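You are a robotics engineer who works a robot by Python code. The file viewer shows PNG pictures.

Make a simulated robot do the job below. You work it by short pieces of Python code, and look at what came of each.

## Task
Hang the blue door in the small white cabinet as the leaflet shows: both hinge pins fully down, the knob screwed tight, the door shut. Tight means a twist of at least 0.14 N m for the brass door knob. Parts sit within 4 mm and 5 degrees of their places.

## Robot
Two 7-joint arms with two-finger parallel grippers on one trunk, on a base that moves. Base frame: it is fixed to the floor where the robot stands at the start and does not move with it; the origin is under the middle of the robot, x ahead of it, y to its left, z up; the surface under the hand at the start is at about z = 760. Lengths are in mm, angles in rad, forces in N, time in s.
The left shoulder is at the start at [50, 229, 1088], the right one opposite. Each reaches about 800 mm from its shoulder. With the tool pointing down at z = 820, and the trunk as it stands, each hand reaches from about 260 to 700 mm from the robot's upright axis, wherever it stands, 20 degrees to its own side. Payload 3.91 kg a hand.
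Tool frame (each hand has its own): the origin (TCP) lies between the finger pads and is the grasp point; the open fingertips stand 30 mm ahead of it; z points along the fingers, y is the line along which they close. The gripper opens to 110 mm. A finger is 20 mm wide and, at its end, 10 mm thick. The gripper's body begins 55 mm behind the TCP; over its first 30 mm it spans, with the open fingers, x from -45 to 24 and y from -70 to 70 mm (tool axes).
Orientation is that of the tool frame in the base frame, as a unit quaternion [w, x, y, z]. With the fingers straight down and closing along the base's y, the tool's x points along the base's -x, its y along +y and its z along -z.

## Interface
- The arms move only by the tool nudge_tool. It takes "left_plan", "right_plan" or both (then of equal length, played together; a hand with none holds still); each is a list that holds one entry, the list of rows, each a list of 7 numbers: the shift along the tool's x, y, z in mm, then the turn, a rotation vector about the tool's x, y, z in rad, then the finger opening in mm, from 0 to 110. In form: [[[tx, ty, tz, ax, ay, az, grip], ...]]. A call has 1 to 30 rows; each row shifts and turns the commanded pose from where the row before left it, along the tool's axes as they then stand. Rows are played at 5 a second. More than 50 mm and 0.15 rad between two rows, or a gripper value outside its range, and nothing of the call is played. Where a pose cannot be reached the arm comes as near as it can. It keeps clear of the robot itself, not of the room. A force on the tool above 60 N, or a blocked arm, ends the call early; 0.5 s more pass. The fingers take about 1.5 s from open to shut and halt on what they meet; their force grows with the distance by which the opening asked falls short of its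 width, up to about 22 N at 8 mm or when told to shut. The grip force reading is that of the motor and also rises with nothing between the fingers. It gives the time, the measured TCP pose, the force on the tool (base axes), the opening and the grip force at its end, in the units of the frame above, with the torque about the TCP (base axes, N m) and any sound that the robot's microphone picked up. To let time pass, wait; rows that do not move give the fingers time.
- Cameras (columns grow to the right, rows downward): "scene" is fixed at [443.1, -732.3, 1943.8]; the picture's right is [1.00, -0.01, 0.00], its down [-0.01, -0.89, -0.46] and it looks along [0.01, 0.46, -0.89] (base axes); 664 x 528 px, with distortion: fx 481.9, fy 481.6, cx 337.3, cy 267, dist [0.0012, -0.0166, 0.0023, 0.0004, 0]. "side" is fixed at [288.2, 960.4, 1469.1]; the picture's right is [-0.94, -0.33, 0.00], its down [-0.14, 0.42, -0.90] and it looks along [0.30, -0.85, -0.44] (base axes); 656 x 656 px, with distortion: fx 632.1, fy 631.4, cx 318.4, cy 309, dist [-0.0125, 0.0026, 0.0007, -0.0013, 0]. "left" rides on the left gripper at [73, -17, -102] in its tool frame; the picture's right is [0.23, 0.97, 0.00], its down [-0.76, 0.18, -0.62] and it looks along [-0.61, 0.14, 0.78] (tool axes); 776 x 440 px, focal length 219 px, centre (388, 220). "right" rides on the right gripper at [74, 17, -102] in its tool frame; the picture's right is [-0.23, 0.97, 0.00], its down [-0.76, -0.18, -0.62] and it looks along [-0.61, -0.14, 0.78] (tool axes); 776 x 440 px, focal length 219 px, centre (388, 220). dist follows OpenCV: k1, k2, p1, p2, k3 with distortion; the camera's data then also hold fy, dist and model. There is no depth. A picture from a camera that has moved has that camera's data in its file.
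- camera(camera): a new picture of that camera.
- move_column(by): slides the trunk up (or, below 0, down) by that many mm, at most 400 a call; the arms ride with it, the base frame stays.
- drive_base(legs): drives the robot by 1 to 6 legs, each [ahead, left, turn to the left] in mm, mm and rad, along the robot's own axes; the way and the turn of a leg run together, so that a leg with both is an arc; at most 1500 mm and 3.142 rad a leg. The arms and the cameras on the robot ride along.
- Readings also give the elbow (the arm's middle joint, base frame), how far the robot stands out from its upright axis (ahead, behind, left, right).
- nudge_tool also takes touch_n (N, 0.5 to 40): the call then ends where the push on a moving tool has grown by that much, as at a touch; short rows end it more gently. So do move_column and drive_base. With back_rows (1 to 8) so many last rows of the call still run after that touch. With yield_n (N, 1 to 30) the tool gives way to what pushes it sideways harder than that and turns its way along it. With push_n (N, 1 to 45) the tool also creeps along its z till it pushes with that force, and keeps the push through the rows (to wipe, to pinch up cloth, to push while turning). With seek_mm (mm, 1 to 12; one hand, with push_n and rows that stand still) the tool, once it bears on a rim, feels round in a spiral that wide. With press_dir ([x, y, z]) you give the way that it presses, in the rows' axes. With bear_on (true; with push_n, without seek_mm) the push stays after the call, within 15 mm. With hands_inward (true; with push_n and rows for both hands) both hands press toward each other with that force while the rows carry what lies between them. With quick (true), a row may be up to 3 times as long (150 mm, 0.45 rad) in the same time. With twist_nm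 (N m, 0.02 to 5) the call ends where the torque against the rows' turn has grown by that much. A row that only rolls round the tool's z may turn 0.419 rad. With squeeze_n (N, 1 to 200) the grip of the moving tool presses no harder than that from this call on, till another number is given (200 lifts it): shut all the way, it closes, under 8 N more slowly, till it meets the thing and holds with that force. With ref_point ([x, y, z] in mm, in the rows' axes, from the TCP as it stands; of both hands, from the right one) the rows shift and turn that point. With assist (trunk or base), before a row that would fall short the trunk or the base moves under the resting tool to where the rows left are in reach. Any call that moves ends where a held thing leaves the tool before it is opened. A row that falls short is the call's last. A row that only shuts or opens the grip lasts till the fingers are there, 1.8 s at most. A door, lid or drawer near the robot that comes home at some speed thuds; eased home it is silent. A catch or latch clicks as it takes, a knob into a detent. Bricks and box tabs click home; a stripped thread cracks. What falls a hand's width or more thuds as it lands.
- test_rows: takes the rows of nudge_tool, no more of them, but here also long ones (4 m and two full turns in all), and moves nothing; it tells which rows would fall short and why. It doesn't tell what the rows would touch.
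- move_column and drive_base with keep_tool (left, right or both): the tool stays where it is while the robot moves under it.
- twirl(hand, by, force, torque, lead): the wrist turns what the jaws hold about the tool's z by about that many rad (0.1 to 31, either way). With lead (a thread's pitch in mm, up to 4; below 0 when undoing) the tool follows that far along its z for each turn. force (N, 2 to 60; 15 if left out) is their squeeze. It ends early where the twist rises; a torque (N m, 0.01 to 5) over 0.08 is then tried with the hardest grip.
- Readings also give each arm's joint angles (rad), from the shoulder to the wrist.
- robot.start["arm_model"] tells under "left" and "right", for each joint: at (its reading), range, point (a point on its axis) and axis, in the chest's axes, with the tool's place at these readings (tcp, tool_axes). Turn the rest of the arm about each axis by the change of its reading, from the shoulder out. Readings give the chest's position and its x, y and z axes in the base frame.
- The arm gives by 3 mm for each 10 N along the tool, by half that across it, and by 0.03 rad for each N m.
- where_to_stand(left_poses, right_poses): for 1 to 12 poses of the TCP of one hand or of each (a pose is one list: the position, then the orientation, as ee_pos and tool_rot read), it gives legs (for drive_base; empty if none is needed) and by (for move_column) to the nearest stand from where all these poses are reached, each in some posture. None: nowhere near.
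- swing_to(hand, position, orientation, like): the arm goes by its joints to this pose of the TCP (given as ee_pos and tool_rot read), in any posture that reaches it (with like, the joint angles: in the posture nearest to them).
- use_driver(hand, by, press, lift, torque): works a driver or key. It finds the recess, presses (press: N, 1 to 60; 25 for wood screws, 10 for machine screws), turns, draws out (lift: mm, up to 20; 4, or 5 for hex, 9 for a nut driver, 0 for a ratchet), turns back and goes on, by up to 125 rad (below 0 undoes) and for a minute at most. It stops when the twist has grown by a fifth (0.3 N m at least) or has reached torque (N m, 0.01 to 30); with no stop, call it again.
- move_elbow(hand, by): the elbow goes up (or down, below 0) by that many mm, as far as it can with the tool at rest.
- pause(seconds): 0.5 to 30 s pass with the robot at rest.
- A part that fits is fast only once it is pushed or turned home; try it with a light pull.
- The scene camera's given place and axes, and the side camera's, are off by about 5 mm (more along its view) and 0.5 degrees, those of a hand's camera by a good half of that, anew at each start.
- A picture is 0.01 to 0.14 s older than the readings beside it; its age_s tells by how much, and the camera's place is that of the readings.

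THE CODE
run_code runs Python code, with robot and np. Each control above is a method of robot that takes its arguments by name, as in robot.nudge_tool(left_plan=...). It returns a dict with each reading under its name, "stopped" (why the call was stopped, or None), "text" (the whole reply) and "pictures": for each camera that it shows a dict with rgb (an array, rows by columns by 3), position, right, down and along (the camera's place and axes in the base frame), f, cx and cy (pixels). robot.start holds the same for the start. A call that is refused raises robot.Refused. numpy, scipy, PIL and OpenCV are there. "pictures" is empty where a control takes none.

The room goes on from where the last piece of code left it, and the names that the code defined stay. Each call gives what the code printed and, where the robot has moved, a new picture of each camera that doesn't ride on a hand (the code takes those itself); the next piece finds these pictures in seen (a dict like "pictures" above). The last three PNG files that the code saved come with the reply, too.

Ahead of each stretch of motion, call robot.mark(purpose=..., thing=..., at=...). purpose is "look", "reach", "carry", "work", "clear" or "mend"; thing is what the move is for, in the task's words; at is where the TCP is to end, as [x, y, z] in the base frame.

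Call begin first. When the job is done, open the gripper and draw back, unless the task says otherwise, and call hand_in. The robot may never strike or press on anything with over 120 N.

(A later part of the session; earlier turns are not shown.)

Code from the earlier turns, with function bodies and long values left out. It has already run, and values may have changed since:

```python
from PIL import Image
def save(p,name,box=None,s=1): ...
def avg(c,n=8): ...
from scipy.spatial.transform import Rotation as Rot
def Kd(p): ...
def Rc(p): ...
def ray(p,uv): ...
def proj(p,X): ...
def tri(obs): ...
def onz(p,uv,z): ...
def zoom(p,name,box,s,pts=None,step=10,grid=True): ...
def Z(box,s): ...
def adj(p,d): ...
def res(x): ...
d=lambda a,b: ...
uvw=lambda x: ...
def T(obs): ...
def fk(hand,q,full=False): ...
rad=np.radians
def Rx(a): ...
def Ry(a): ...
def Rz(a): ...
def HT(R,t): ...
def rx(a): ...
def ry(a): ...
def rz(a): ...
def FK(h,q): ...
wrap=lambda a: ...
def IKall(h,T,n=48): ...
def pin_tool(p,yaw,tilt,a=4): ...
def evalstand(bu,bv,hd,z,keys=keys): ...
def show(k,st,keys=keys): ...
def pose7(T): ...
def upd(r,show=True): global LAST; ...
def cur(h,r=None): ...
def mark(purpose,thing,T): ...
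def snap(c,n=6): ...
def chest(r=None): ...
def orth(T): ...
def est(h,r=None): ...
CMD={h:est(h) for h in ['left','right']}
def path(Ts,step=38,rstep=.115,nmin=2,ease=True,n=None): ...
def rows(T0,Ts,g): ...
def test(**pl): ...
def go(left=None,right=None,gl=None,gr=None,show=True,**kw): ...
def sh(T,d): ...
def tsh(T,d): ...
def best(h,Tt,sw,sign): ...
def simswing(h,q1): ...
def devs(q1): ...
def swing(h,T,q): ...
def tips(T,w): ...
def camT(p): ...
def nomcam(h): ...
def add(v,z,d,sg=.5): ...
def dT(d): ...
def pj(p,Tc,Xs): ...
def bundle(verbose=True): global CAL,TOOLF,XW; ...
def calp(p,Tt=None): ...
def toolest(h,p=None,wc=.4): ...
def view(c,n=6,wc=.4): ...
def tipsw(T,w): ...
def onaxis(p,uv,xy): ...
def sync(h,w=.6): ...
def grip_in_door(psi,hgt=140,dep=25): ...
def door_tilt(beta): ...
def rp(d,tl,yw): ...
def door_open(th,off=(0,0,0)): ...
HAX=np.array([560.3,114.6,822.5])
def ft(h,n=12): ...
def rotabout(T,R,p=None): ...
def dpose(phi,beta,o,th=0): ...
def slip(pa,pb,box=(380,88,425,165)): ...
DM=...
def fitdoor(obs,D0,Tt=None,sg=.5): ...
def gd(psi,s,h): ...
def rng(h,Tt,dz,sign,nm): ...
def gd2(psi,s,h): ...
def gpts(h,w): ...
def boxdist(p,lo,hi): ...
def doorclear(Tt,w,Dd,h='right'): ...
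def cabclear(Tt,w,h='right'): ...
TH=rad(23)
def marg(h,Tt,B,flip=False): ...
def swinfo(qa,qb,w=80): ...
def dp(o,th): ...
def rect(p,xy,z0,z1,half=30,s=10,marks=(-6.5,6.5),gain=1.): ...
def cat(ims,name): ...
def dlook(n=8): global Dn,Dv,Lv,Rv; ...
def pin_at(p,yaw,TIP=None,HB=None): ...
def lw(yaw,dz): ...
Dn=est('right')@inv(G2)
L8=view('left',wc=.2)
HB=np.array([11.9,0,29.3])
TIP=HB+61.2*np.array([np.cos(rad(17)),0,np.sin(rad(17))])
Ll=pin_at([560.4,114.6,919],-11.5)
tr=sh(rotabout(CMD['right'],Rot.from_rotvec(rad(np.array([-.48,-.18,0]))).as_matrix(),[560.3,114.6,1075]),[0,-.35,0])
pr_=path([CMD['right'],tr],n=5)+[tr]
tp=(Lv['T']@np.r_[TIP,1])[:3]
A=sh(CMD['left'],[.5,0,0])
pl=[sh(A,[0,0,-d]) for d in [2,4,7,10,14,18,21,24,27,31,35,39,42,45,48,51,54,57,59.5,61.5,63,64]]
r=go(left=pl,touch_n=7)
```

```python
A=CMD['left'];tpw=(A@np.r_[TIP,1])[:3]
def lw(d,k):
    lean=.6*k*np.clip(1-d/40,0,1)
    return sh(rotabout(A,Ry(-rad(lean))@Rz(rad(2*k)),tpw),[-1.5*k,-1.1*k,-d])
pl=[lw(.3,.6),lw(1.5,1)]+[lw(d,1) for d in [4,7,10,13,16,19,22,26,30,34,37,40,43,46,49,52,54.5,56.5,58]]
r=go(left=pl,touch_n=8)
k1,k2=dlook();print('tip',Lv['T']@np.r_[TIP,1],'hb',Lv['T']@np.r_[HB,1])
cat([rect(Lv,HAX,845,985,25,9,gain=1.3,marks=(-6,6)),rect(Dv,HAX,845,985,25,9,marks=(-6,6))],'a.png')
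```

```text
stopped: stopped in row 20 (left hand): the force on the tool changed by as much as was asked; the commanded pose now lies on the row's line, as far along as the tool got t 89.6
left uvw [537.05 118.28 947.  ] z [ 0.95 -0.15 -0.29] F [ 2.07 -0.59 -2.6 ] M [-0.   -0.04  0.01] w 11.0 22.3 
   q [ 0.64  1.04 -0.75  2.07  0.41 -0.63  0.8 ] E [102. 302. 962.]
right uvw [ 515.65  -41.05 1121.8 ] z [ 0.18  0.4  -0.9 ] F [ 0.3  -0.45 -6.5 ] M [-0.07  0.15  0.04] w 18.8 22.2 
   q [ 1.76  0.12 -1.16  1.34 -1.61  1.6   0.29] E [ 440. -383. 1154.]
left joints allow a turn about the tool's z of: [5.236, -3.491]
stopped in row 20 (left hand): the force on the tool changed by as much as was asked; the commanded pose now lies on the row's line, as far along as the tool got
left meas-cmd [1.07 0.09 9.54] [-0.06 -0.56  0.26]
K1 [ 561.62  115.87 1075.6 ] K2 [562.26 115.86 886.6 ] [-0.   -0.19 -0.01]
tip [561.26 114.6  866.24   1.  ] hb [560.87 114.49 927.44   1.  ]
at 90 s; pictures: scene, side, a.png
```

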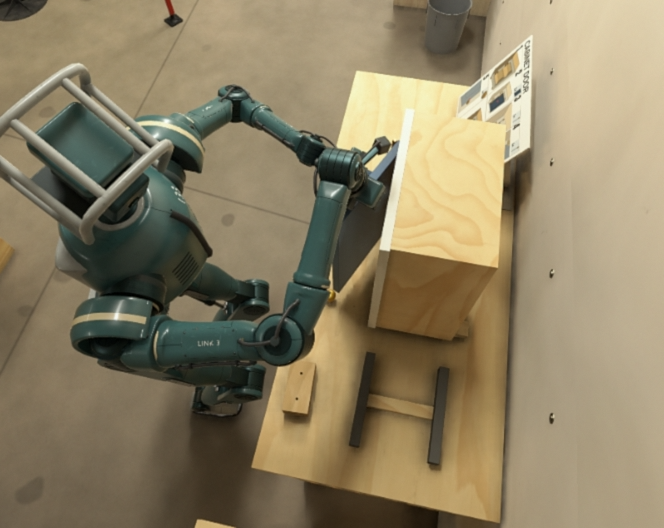

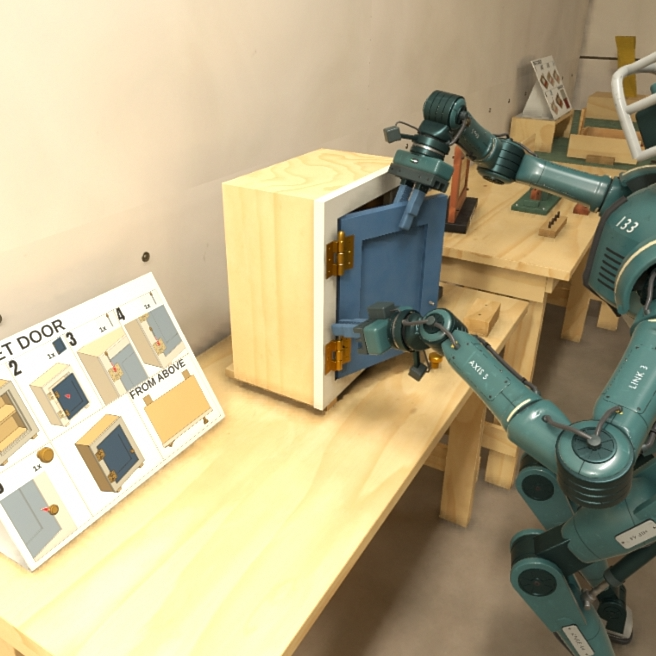

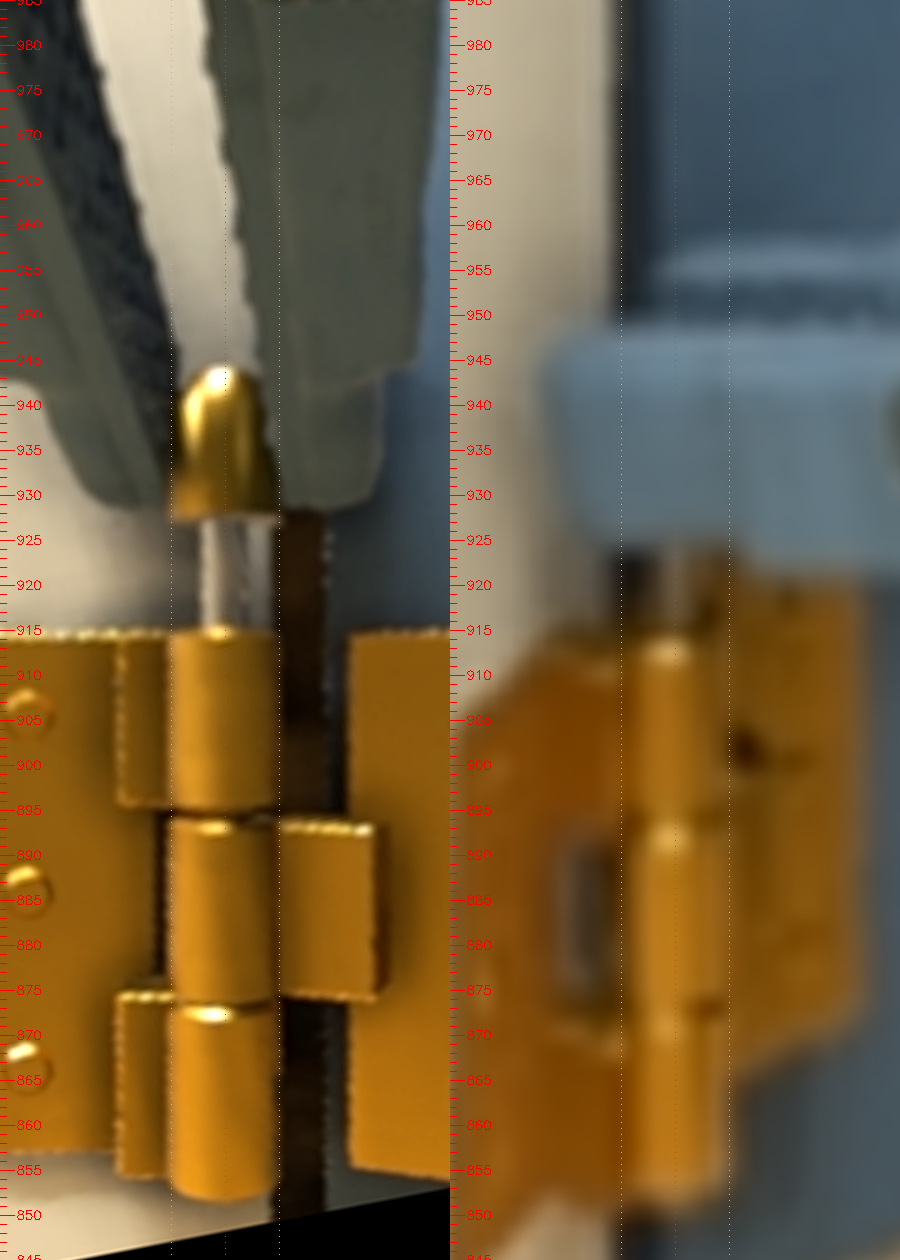

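```python
A=CMD['left'];B_=sh(A,[-12,2,0])
mark('clear','lower hinge pin',B_)
r=go(left=[A]+path([A,B_],n=2),gl=17)
k1,k2=dlook()
cat([rect(Lv,HAX,845,985,25,9,gain=1.3,marks=(-6,6)),rect(Dv,HAX,845,985,25,9,marks=(-6,6)),rect(Dv,HAX,1010,1150,25,9,marks=(-6,6))],'a.png')
zoom(Lv,'c.png',(0,0,776,440),2,step=50)
zoom(Rv,'b.png',(0,0,776,440),2,pts=[XW['knob'],XW['OBR'],XW['FBR']],step=50)
```

```text
stopped: None t 90.7
left uvw [524.07 119.74 948.8 ] z [ 0.95 -0.15 -0.29] F [-0.07  0.8   0.  ] M [ 0.02 -0.02 -0.01] w 17.2 0.0 
   q [ 0.6   1.08 -0.73  2.11  0.39 -0.62  0.83] E [ 91. 305. 969.]
right uvw [ 515.33  -41.02 1121.9 ] z [ 0.18  0.4  -0.9 ] F [ 0.15  0.75 -6.4 ] M [-0.12  0.04  0.04] w 18.8 22.7 
   q [ 1.77  0.12 -1.16  1.34 -1.61  1.6   0.29] E [ 442. -383. 1156.]
left joints allow a turn about the tool's z of: [5.061, -3.491]
left meas-cmd [-0.79 -0.55  1.23] [ 0.   -0.09  0.01]
K1 [ 561.43  115.87 1075.68] K2 [562.46 115.78 886.68] [-0.03 -0.31 -0.04]
at 91 s; pictures: scene, side, a.png, c.png, b.png
```

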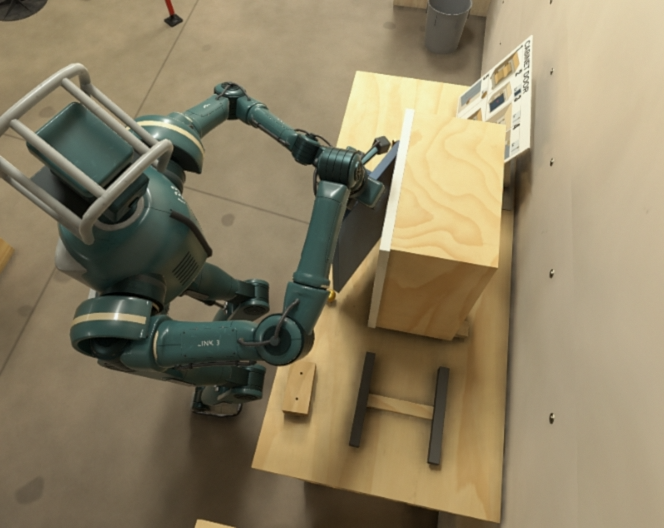

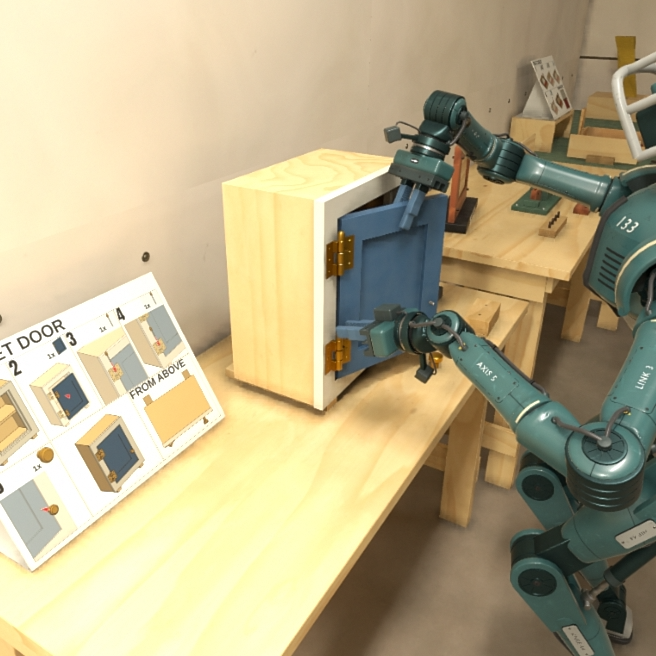

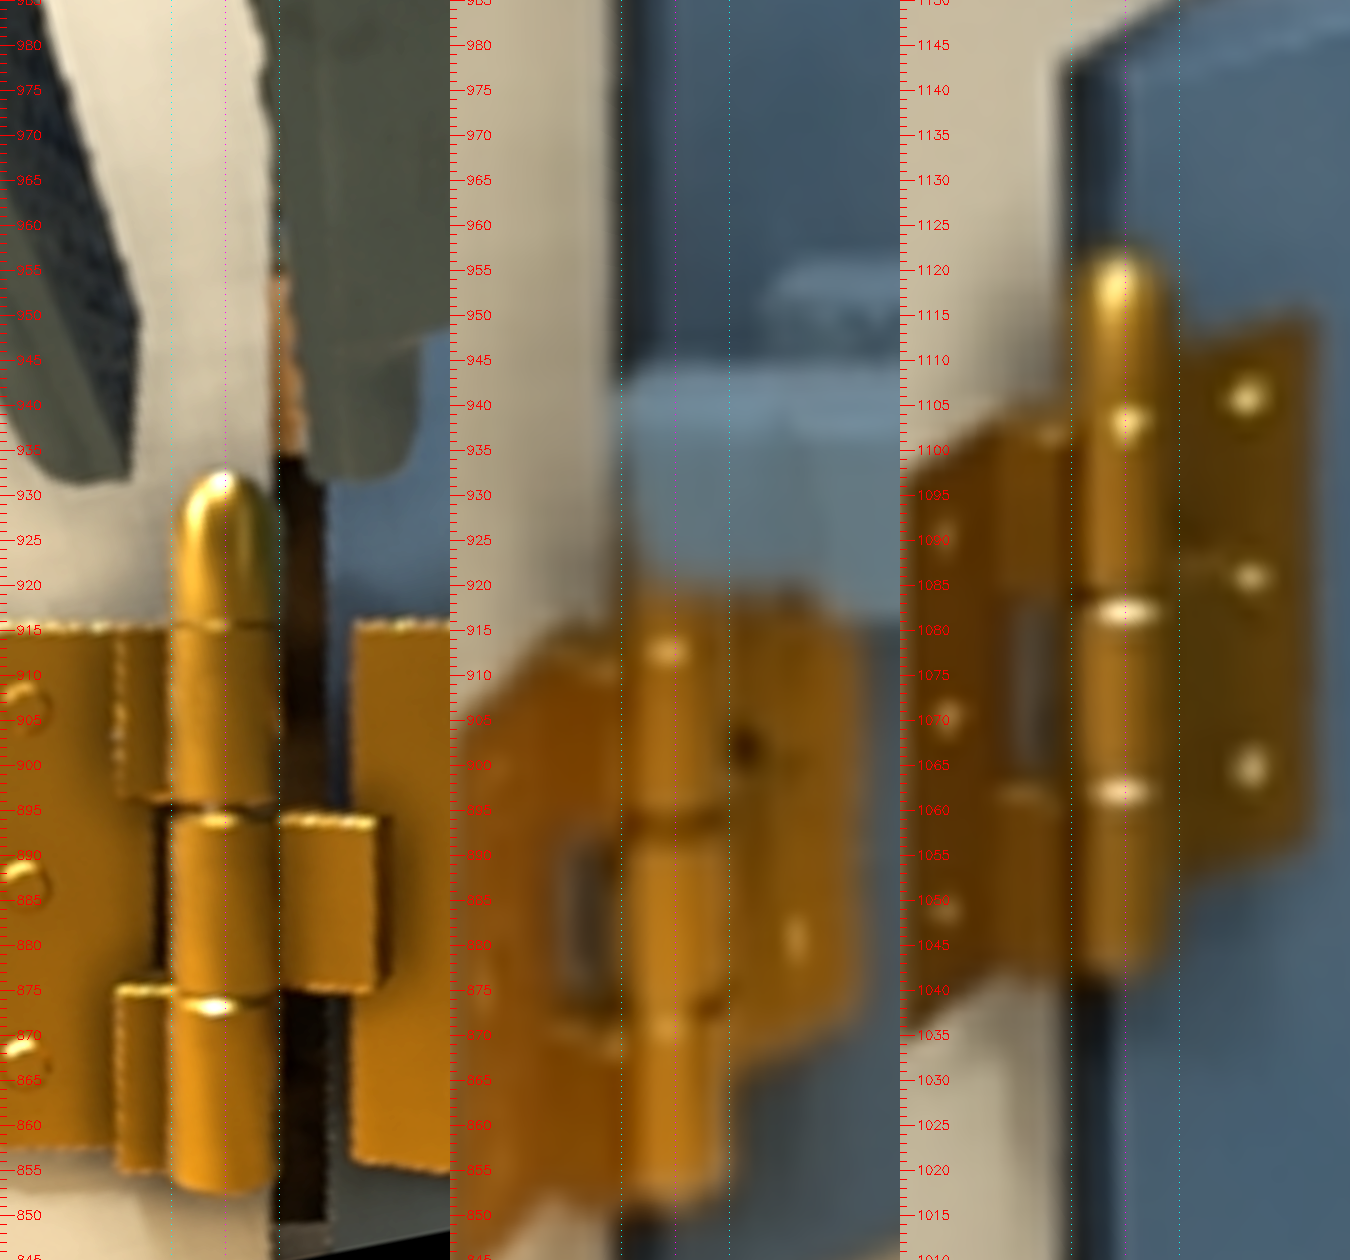

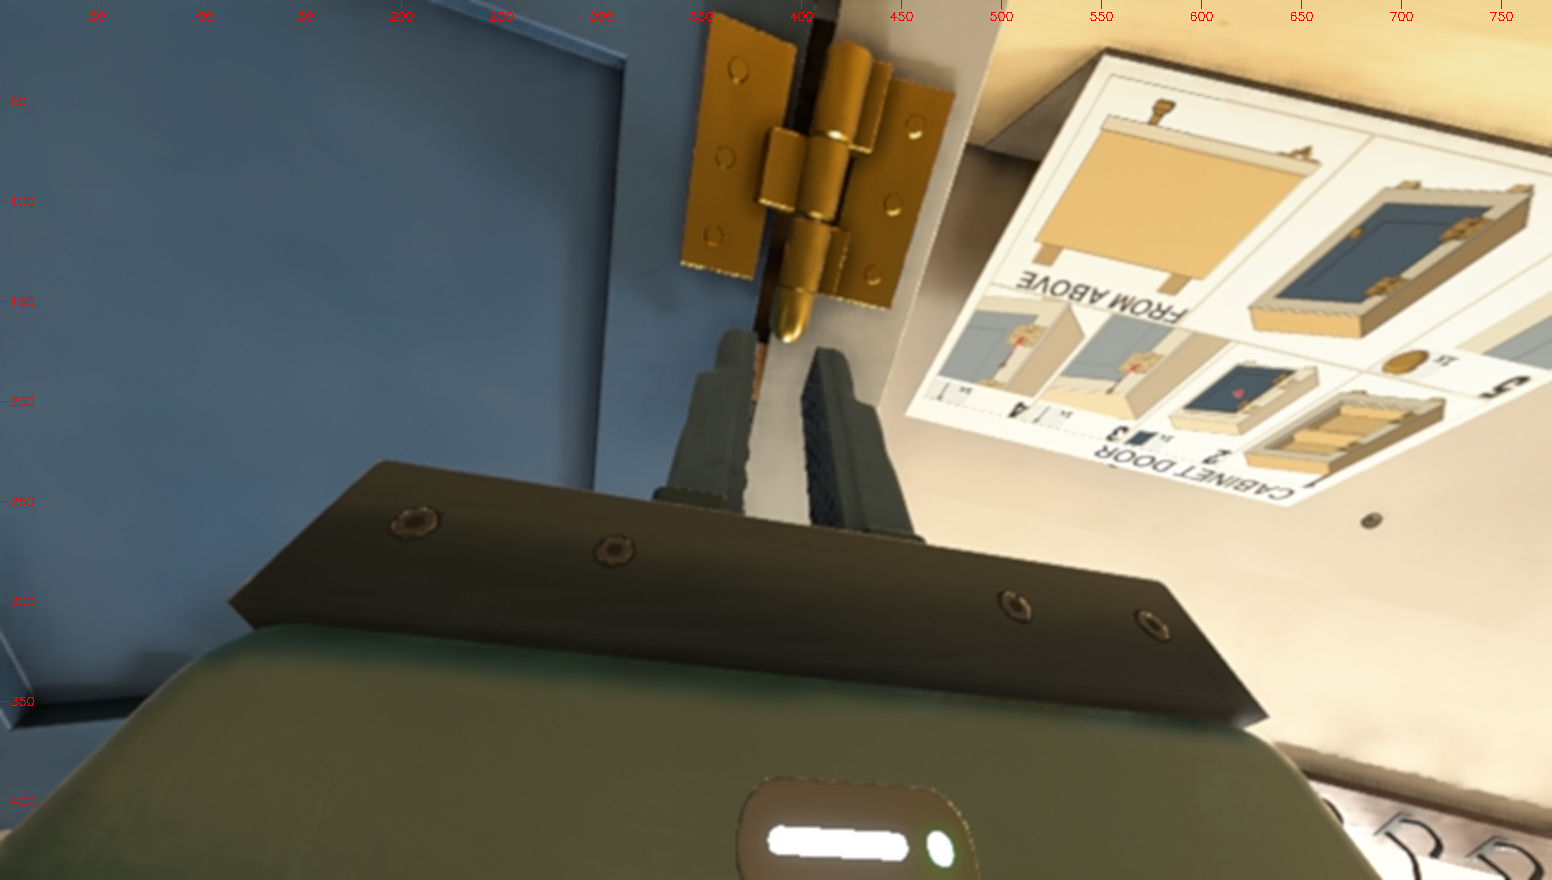

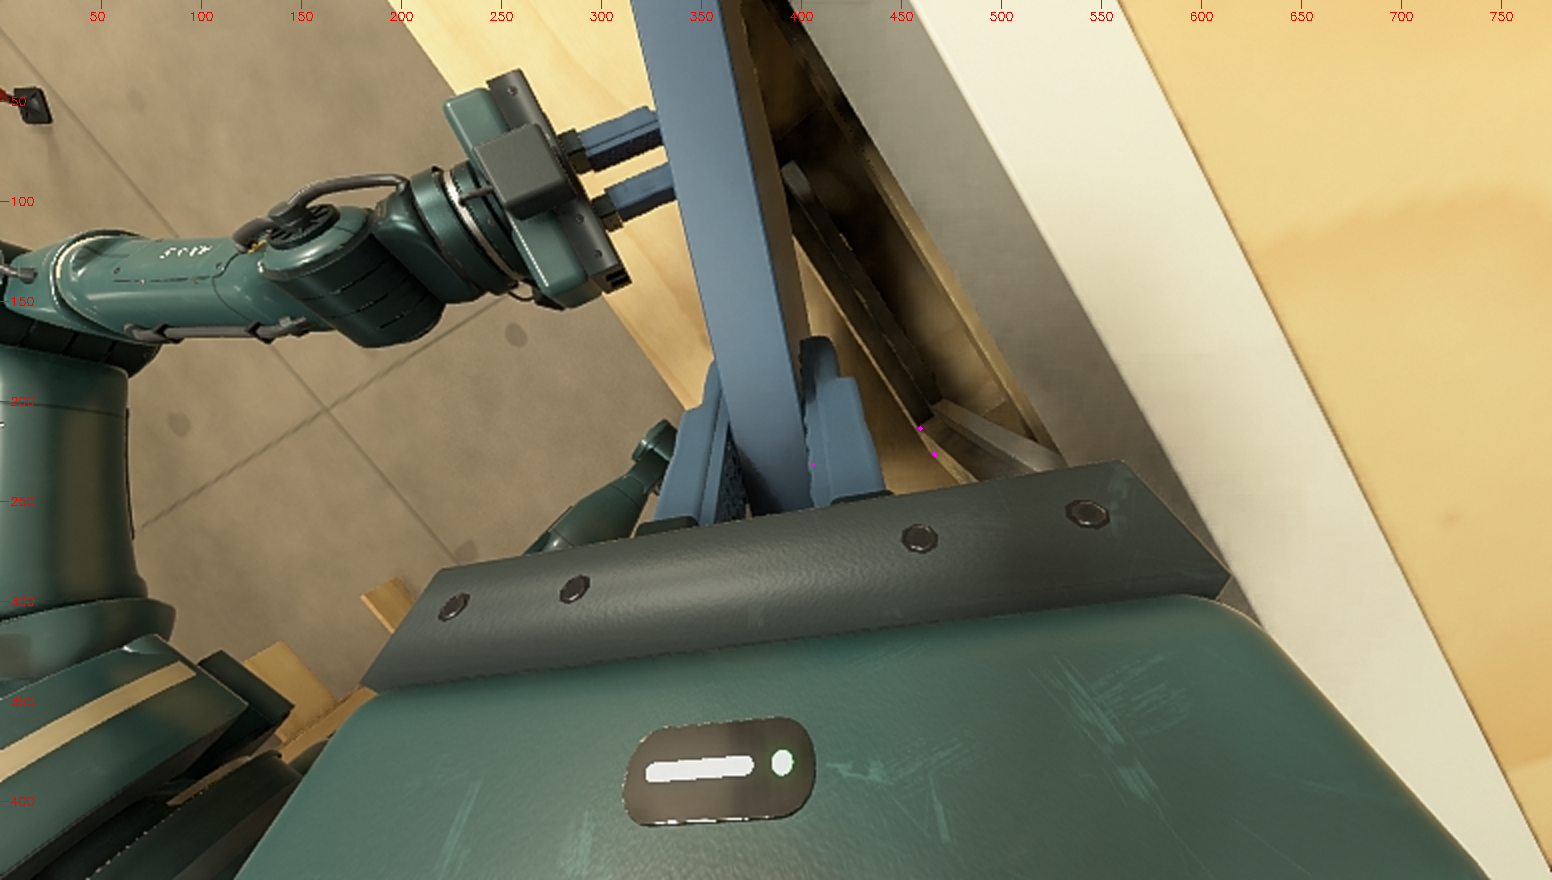

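```python
CMD['left']=Lv['T'].copy();A=CMD['right']
def pushpose(th,back=0):
    p=(door_open(rad(th))@[11.2,-236,150,1])[:3];T=pin_tool(p,rad(-th),rad(35),a=0)
    return sh(T,Rz(rad(-th))@[-10*np.sin(rad(35))-back,0,0])
Rpark=HT(Rz(rad(12))@A[:3,:3],[420,-400,1180])
pr_=[A]+path([A,sh(A,[-6,-14,58]),sh(A,[-25,-90,85]),Rpark],step=36)
pl=[CMD['left']]+path([CMD['left'],pin_tool([490,50,952],rad(-15),rad(24),a=0),pushpose(23,22)],n=len(pr_)-1)
print([round(doorclear(t,40,Dn)) for t in pr_],[round(cabclear(t,40)) for t in pr_],[round(doorclear(t,17,Dn,'left')) for t in pl])
r=test(left=pl+[pushpose(0)],right=pr_+[Rpark])
if 'every row' in r['text']:
    mark('clear','blue door',Rpark)
    go(left=pl,right=pr_,gr=40)
    Lv=view('left',wc=.1);Dv=view('side');Sv=view('scene')
    Dd=door_open(TH,(0,0,.3));pp=[(Dd@np.r_[v,1])[:3] for v in DM.values()]
    zoom(Dv,'a.png',(300,170,470,410),5,pts=pp)
    zoom(Lv,'c.png',(0,0,776,440),2,pts=pp+[XW['knob']],step=50)
```

```text
[10, 10, 10, 20, 32, 38, 44, 60, 85, 115, 147, 181, 215, 238, 250] [7, 19, 19, 24, 32, 41, 49, 58, 70, 93, 121, 152, 184, 207, 219] [12, 16, 23, 32, 40, 44, 45, 45, 44, 42, 40, 36, 30, 26, 23]
every row is in reach
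stopped: None t 94.4
left uvw [427.6  -86.38 989.7 ] z [ 0.75 -0.32 -0.58] F [-0.06 -0.22 -0.7 ] M [ 0.01  0.   -0.01] w 17.2 0.0 
   q [ 1.01  0.63 -0.96  2.45  0.67 -1.49  0.87] E [233. 233. 957.]
right uvw [ 418.95 -398.88 1177.2 ] z [ 0.08  0.44 -0.9 ] F [-0.64 -0.34  0.3 ] M [ 0.04  0.01 -0.03] w 39.9 0.2 
   q [ 1.77  1.16 -0.82  1.96 -0.96  1.9  -0.08] E [ 329. -671. 1128.]
left joints allow a turn about the tool's z of: [5.411, -2.967]
right joints allow a turn about the tool's z of: [3.142, -2.967]
left meas-cmd [-3.09  0.16 -0.17] [ 0.12  0.18 -0.07]
right meas-cmd [-1.57  1.06 -2.67] [0.33 0.47 0.02]
at 94 s; pictures: scene, side, a.png, c.png
```

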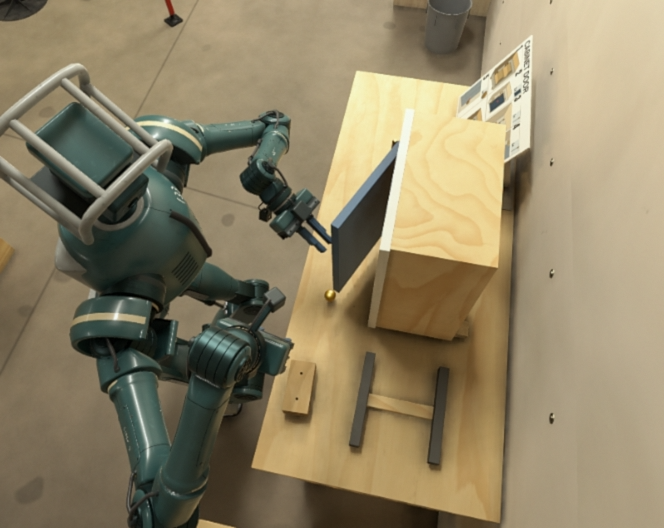

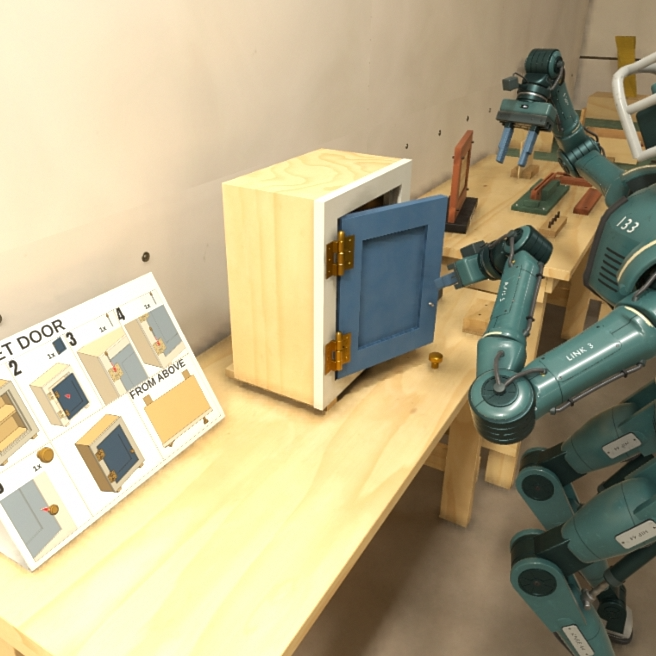

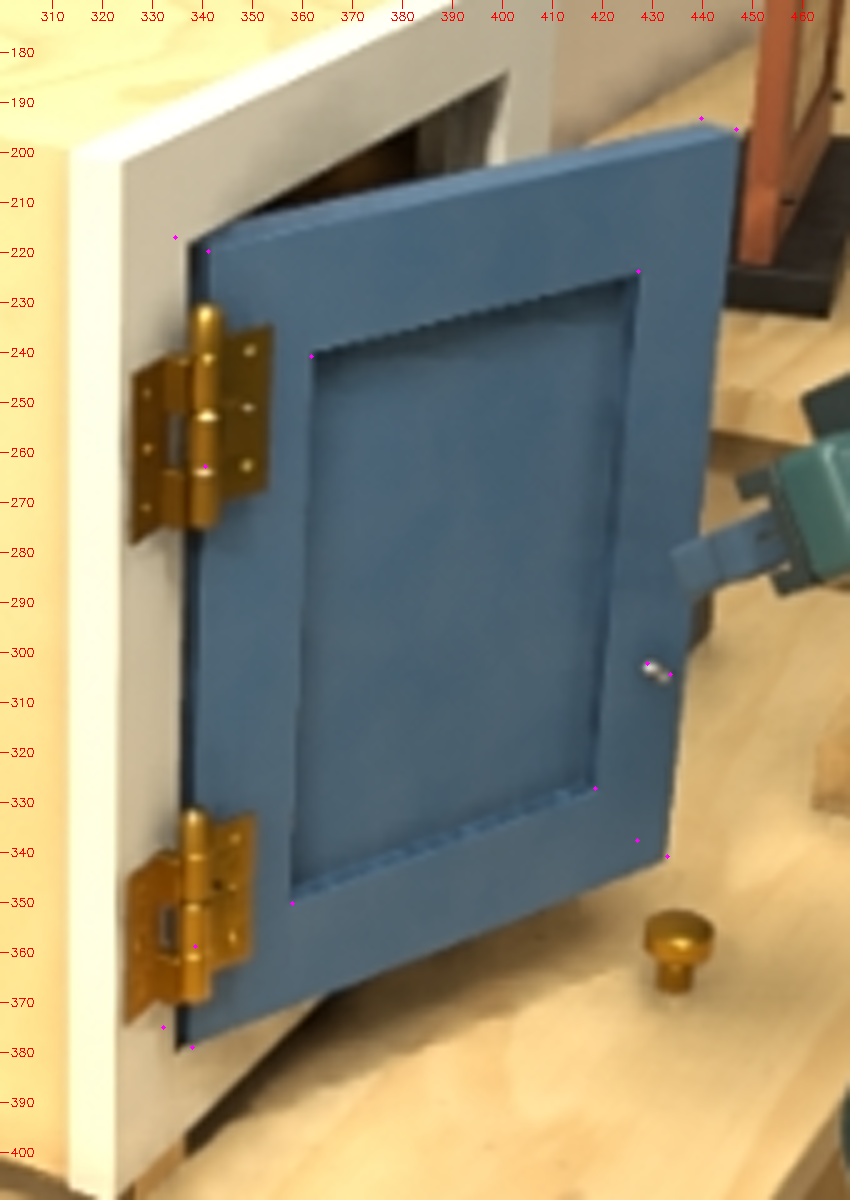

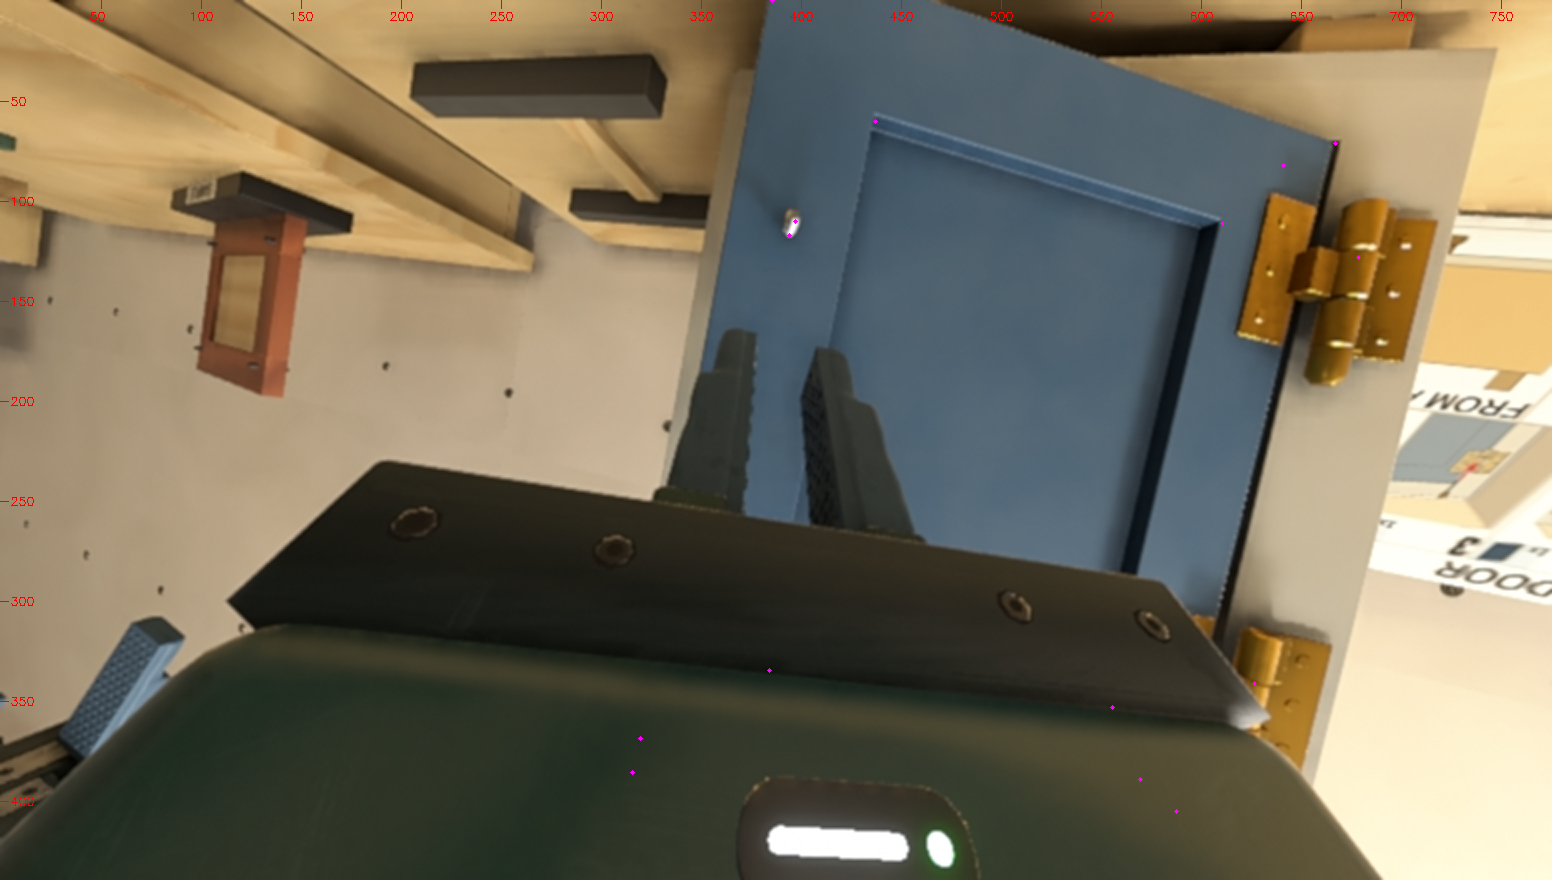

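```python
CMD['left']=Lv['T'].copy()
pl=[pushpose(23,b) for b in (18,10,3)]+[pushpose(t) for t in (22.5,21,19,17,15,13,11,9,7,5.5,4.2,3,2,1.2,.6,.2,-.15,-.5,-.8)]
mark('work','blue door',pushpose(0))
r=go(left=pl,touch_n=8)
Lv=view('left',wc=.1);Dv=view('side');Sv=view('scene')
print('finger edge',Lv['T']@[-10,0,30,1])
Dd=door_open(0,(0,0,-1));pp=[(Dd@np.r_[v,1])[:3] for v in DM.values()]
zoom(Dv,'a.png',(300,170,470,410),5,pts=pp)
zoom(Lv,'c.png',(0,0,776,440),2,pts=pp+[XW['knob']],step=50)
zoom(Sv,'b.png',(300,100,420,340),5,pts=pp)
```

```text
stopped: stopped in row 16 (left hand): the force on the tool changed by as much as was asked; the commanded pose now lies on the row's line, as far along as the tool got t 99.3
left uvw [ 522.91 -120.16  990.2 ] z [ 0.81 -0.05 -0.58] F [-0.61 -0.03 -0.1 ] M [0.01 0.   0.02] w 17.1 0.1 
   q [ 1.11  0.29 -1.08  2.06  0.39 -1.67  1.03] E [300. 148. 964.]
right uvw [ 418.82 -398.71 1177.1 ] z [ 0.08  0.43 -0.9 ] F [ 0.22 -0.06 -0.2 ] M [-0.02 -0.04  0.  ] w 39.9 0.1 
   q [ 1.77  1.16 -0.82  1.96 -0.96  1.9  -0.08] E [ 329. -669. 1129.]
left joints allow a turn about the tool's z of: [5.585, -2.618]
stopped in row 16 (left hand): the force on the tool changed by as much as was asked; the commanded pose now lies on the row's line, as far along as the tool got
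left meas-cmd [-22.04   1.72  -0.13] [ 0.27  0.35 -4.42]
finger edge [ 552.85 -121.72  980.83    1.  ]
at 99 s; pictures: scene, side, a.png, c.png, b.png
```

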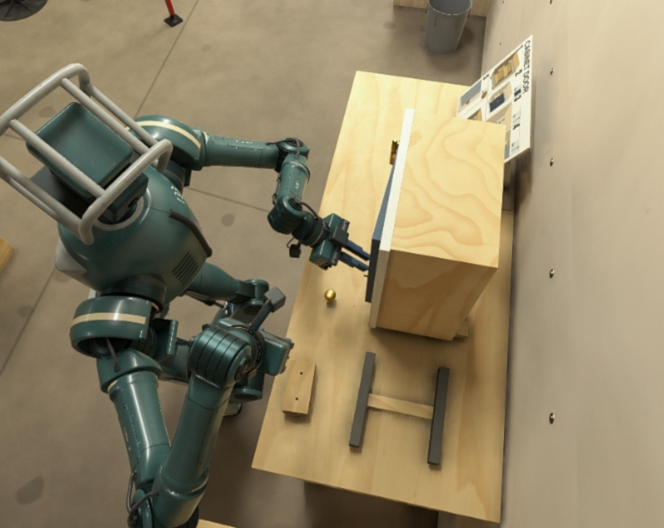

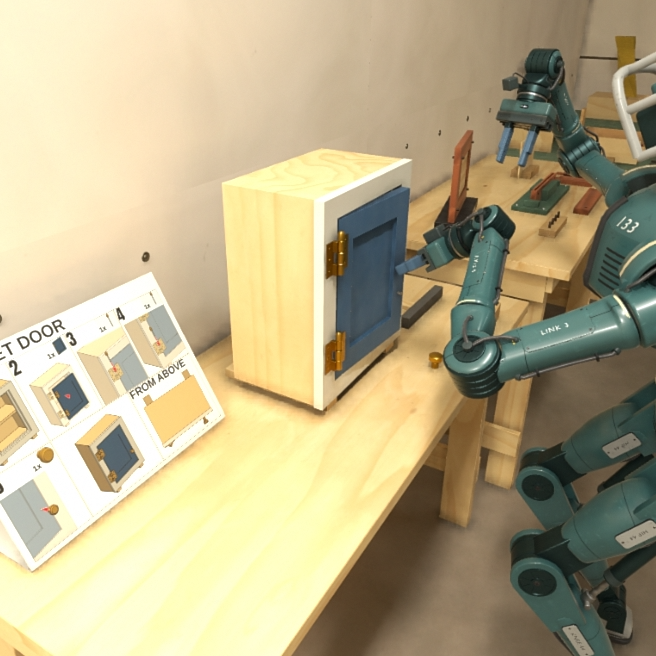

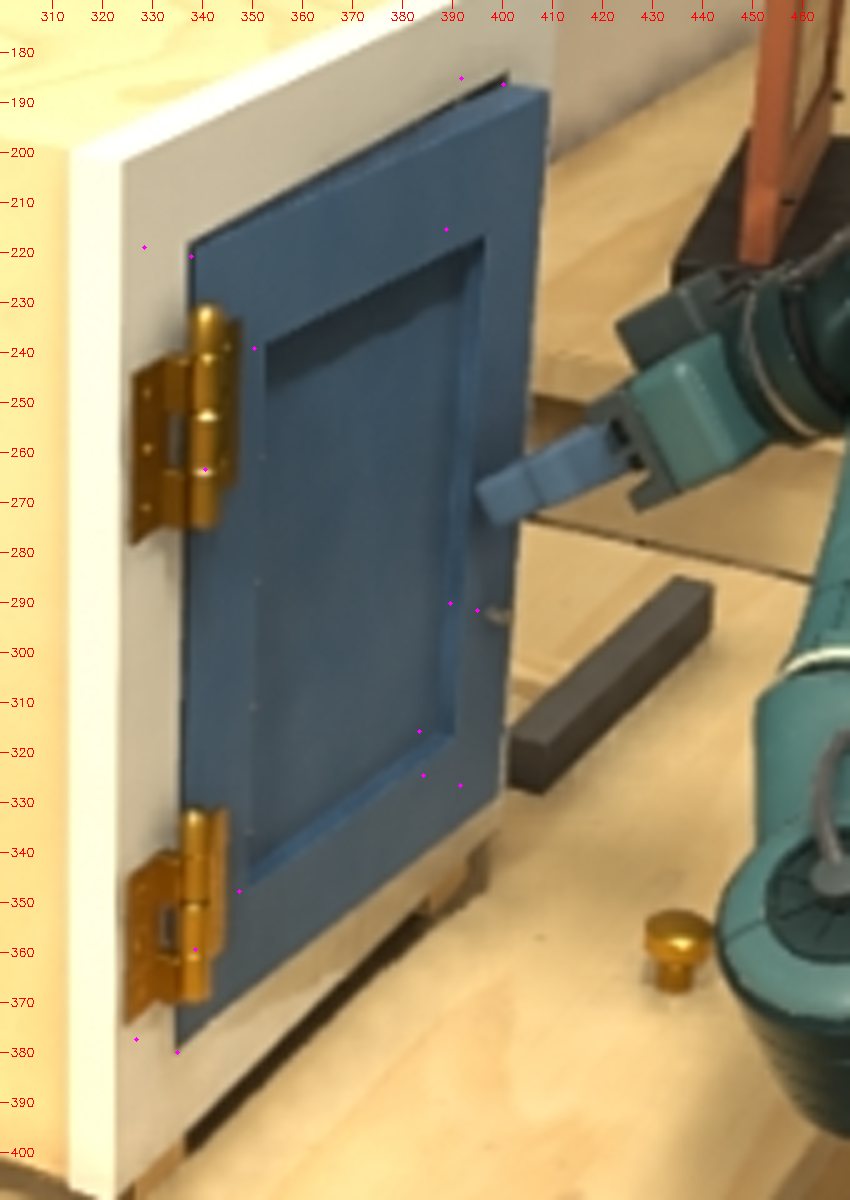

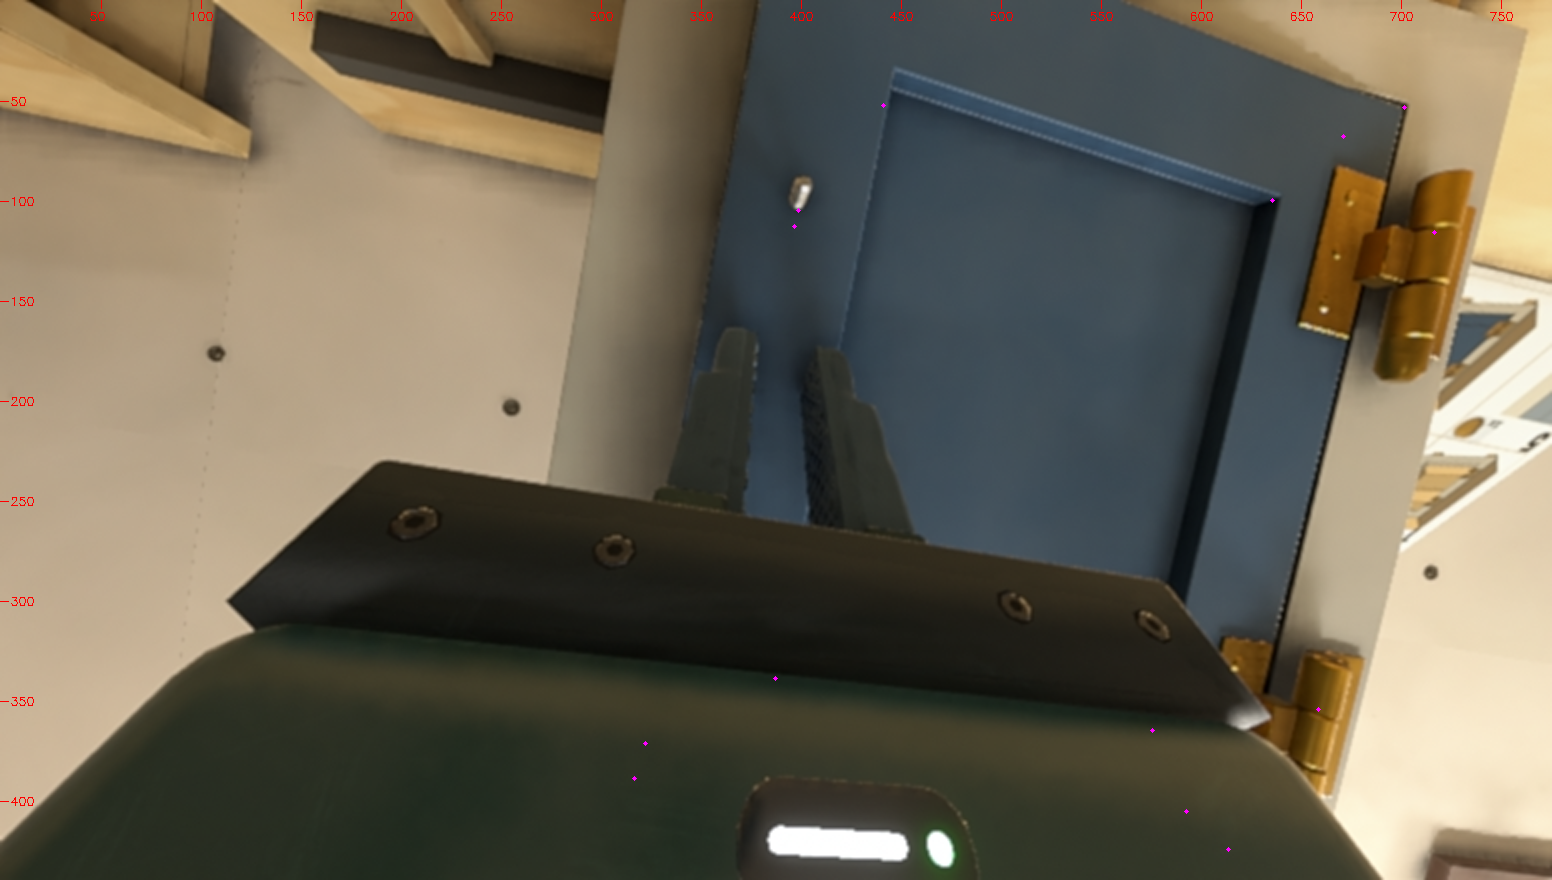

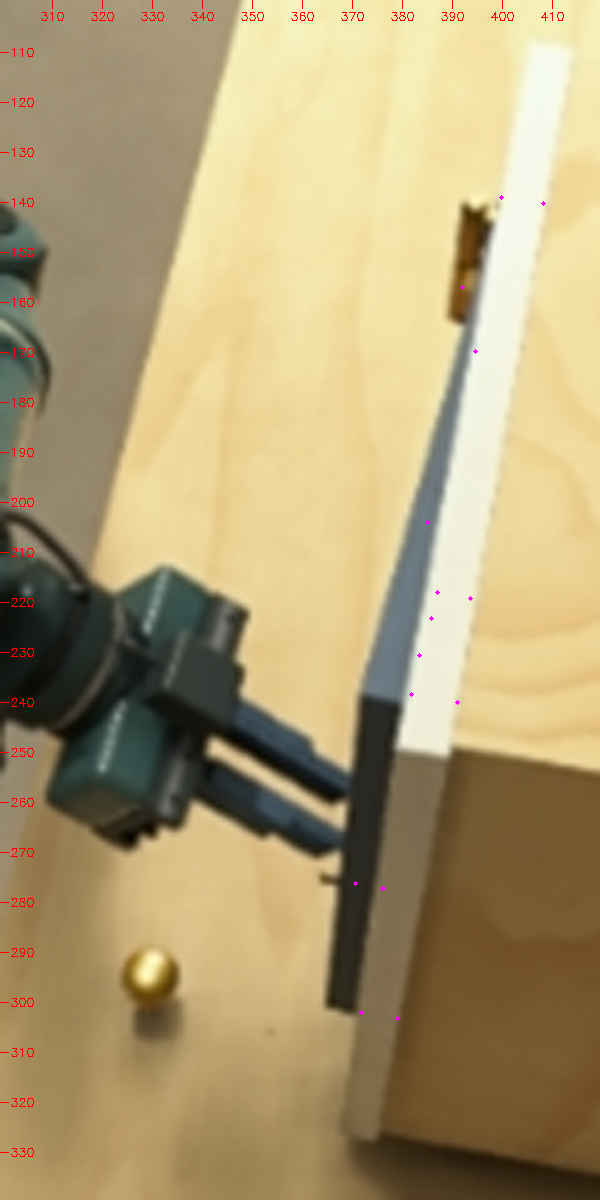

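```python
Rv=view('right',10,wc=.1);Dv=view('side',16)
zoom(Rv,'c.png',(200,0,700,260),3,pts=[XW[n] for n in ['OBR','FBR','OTR','knob']],step=20)
ims=[]
for box in [(380,170,420,215),(365,305,405,350)]:
    zoom(Dv,'t.png',box,18,step=5);ims.append(np.array(Image.open('t.png')))
cat(ims,'a.png')
```

```text
at 99 s; pictures: c.png, t.png, a.png
```

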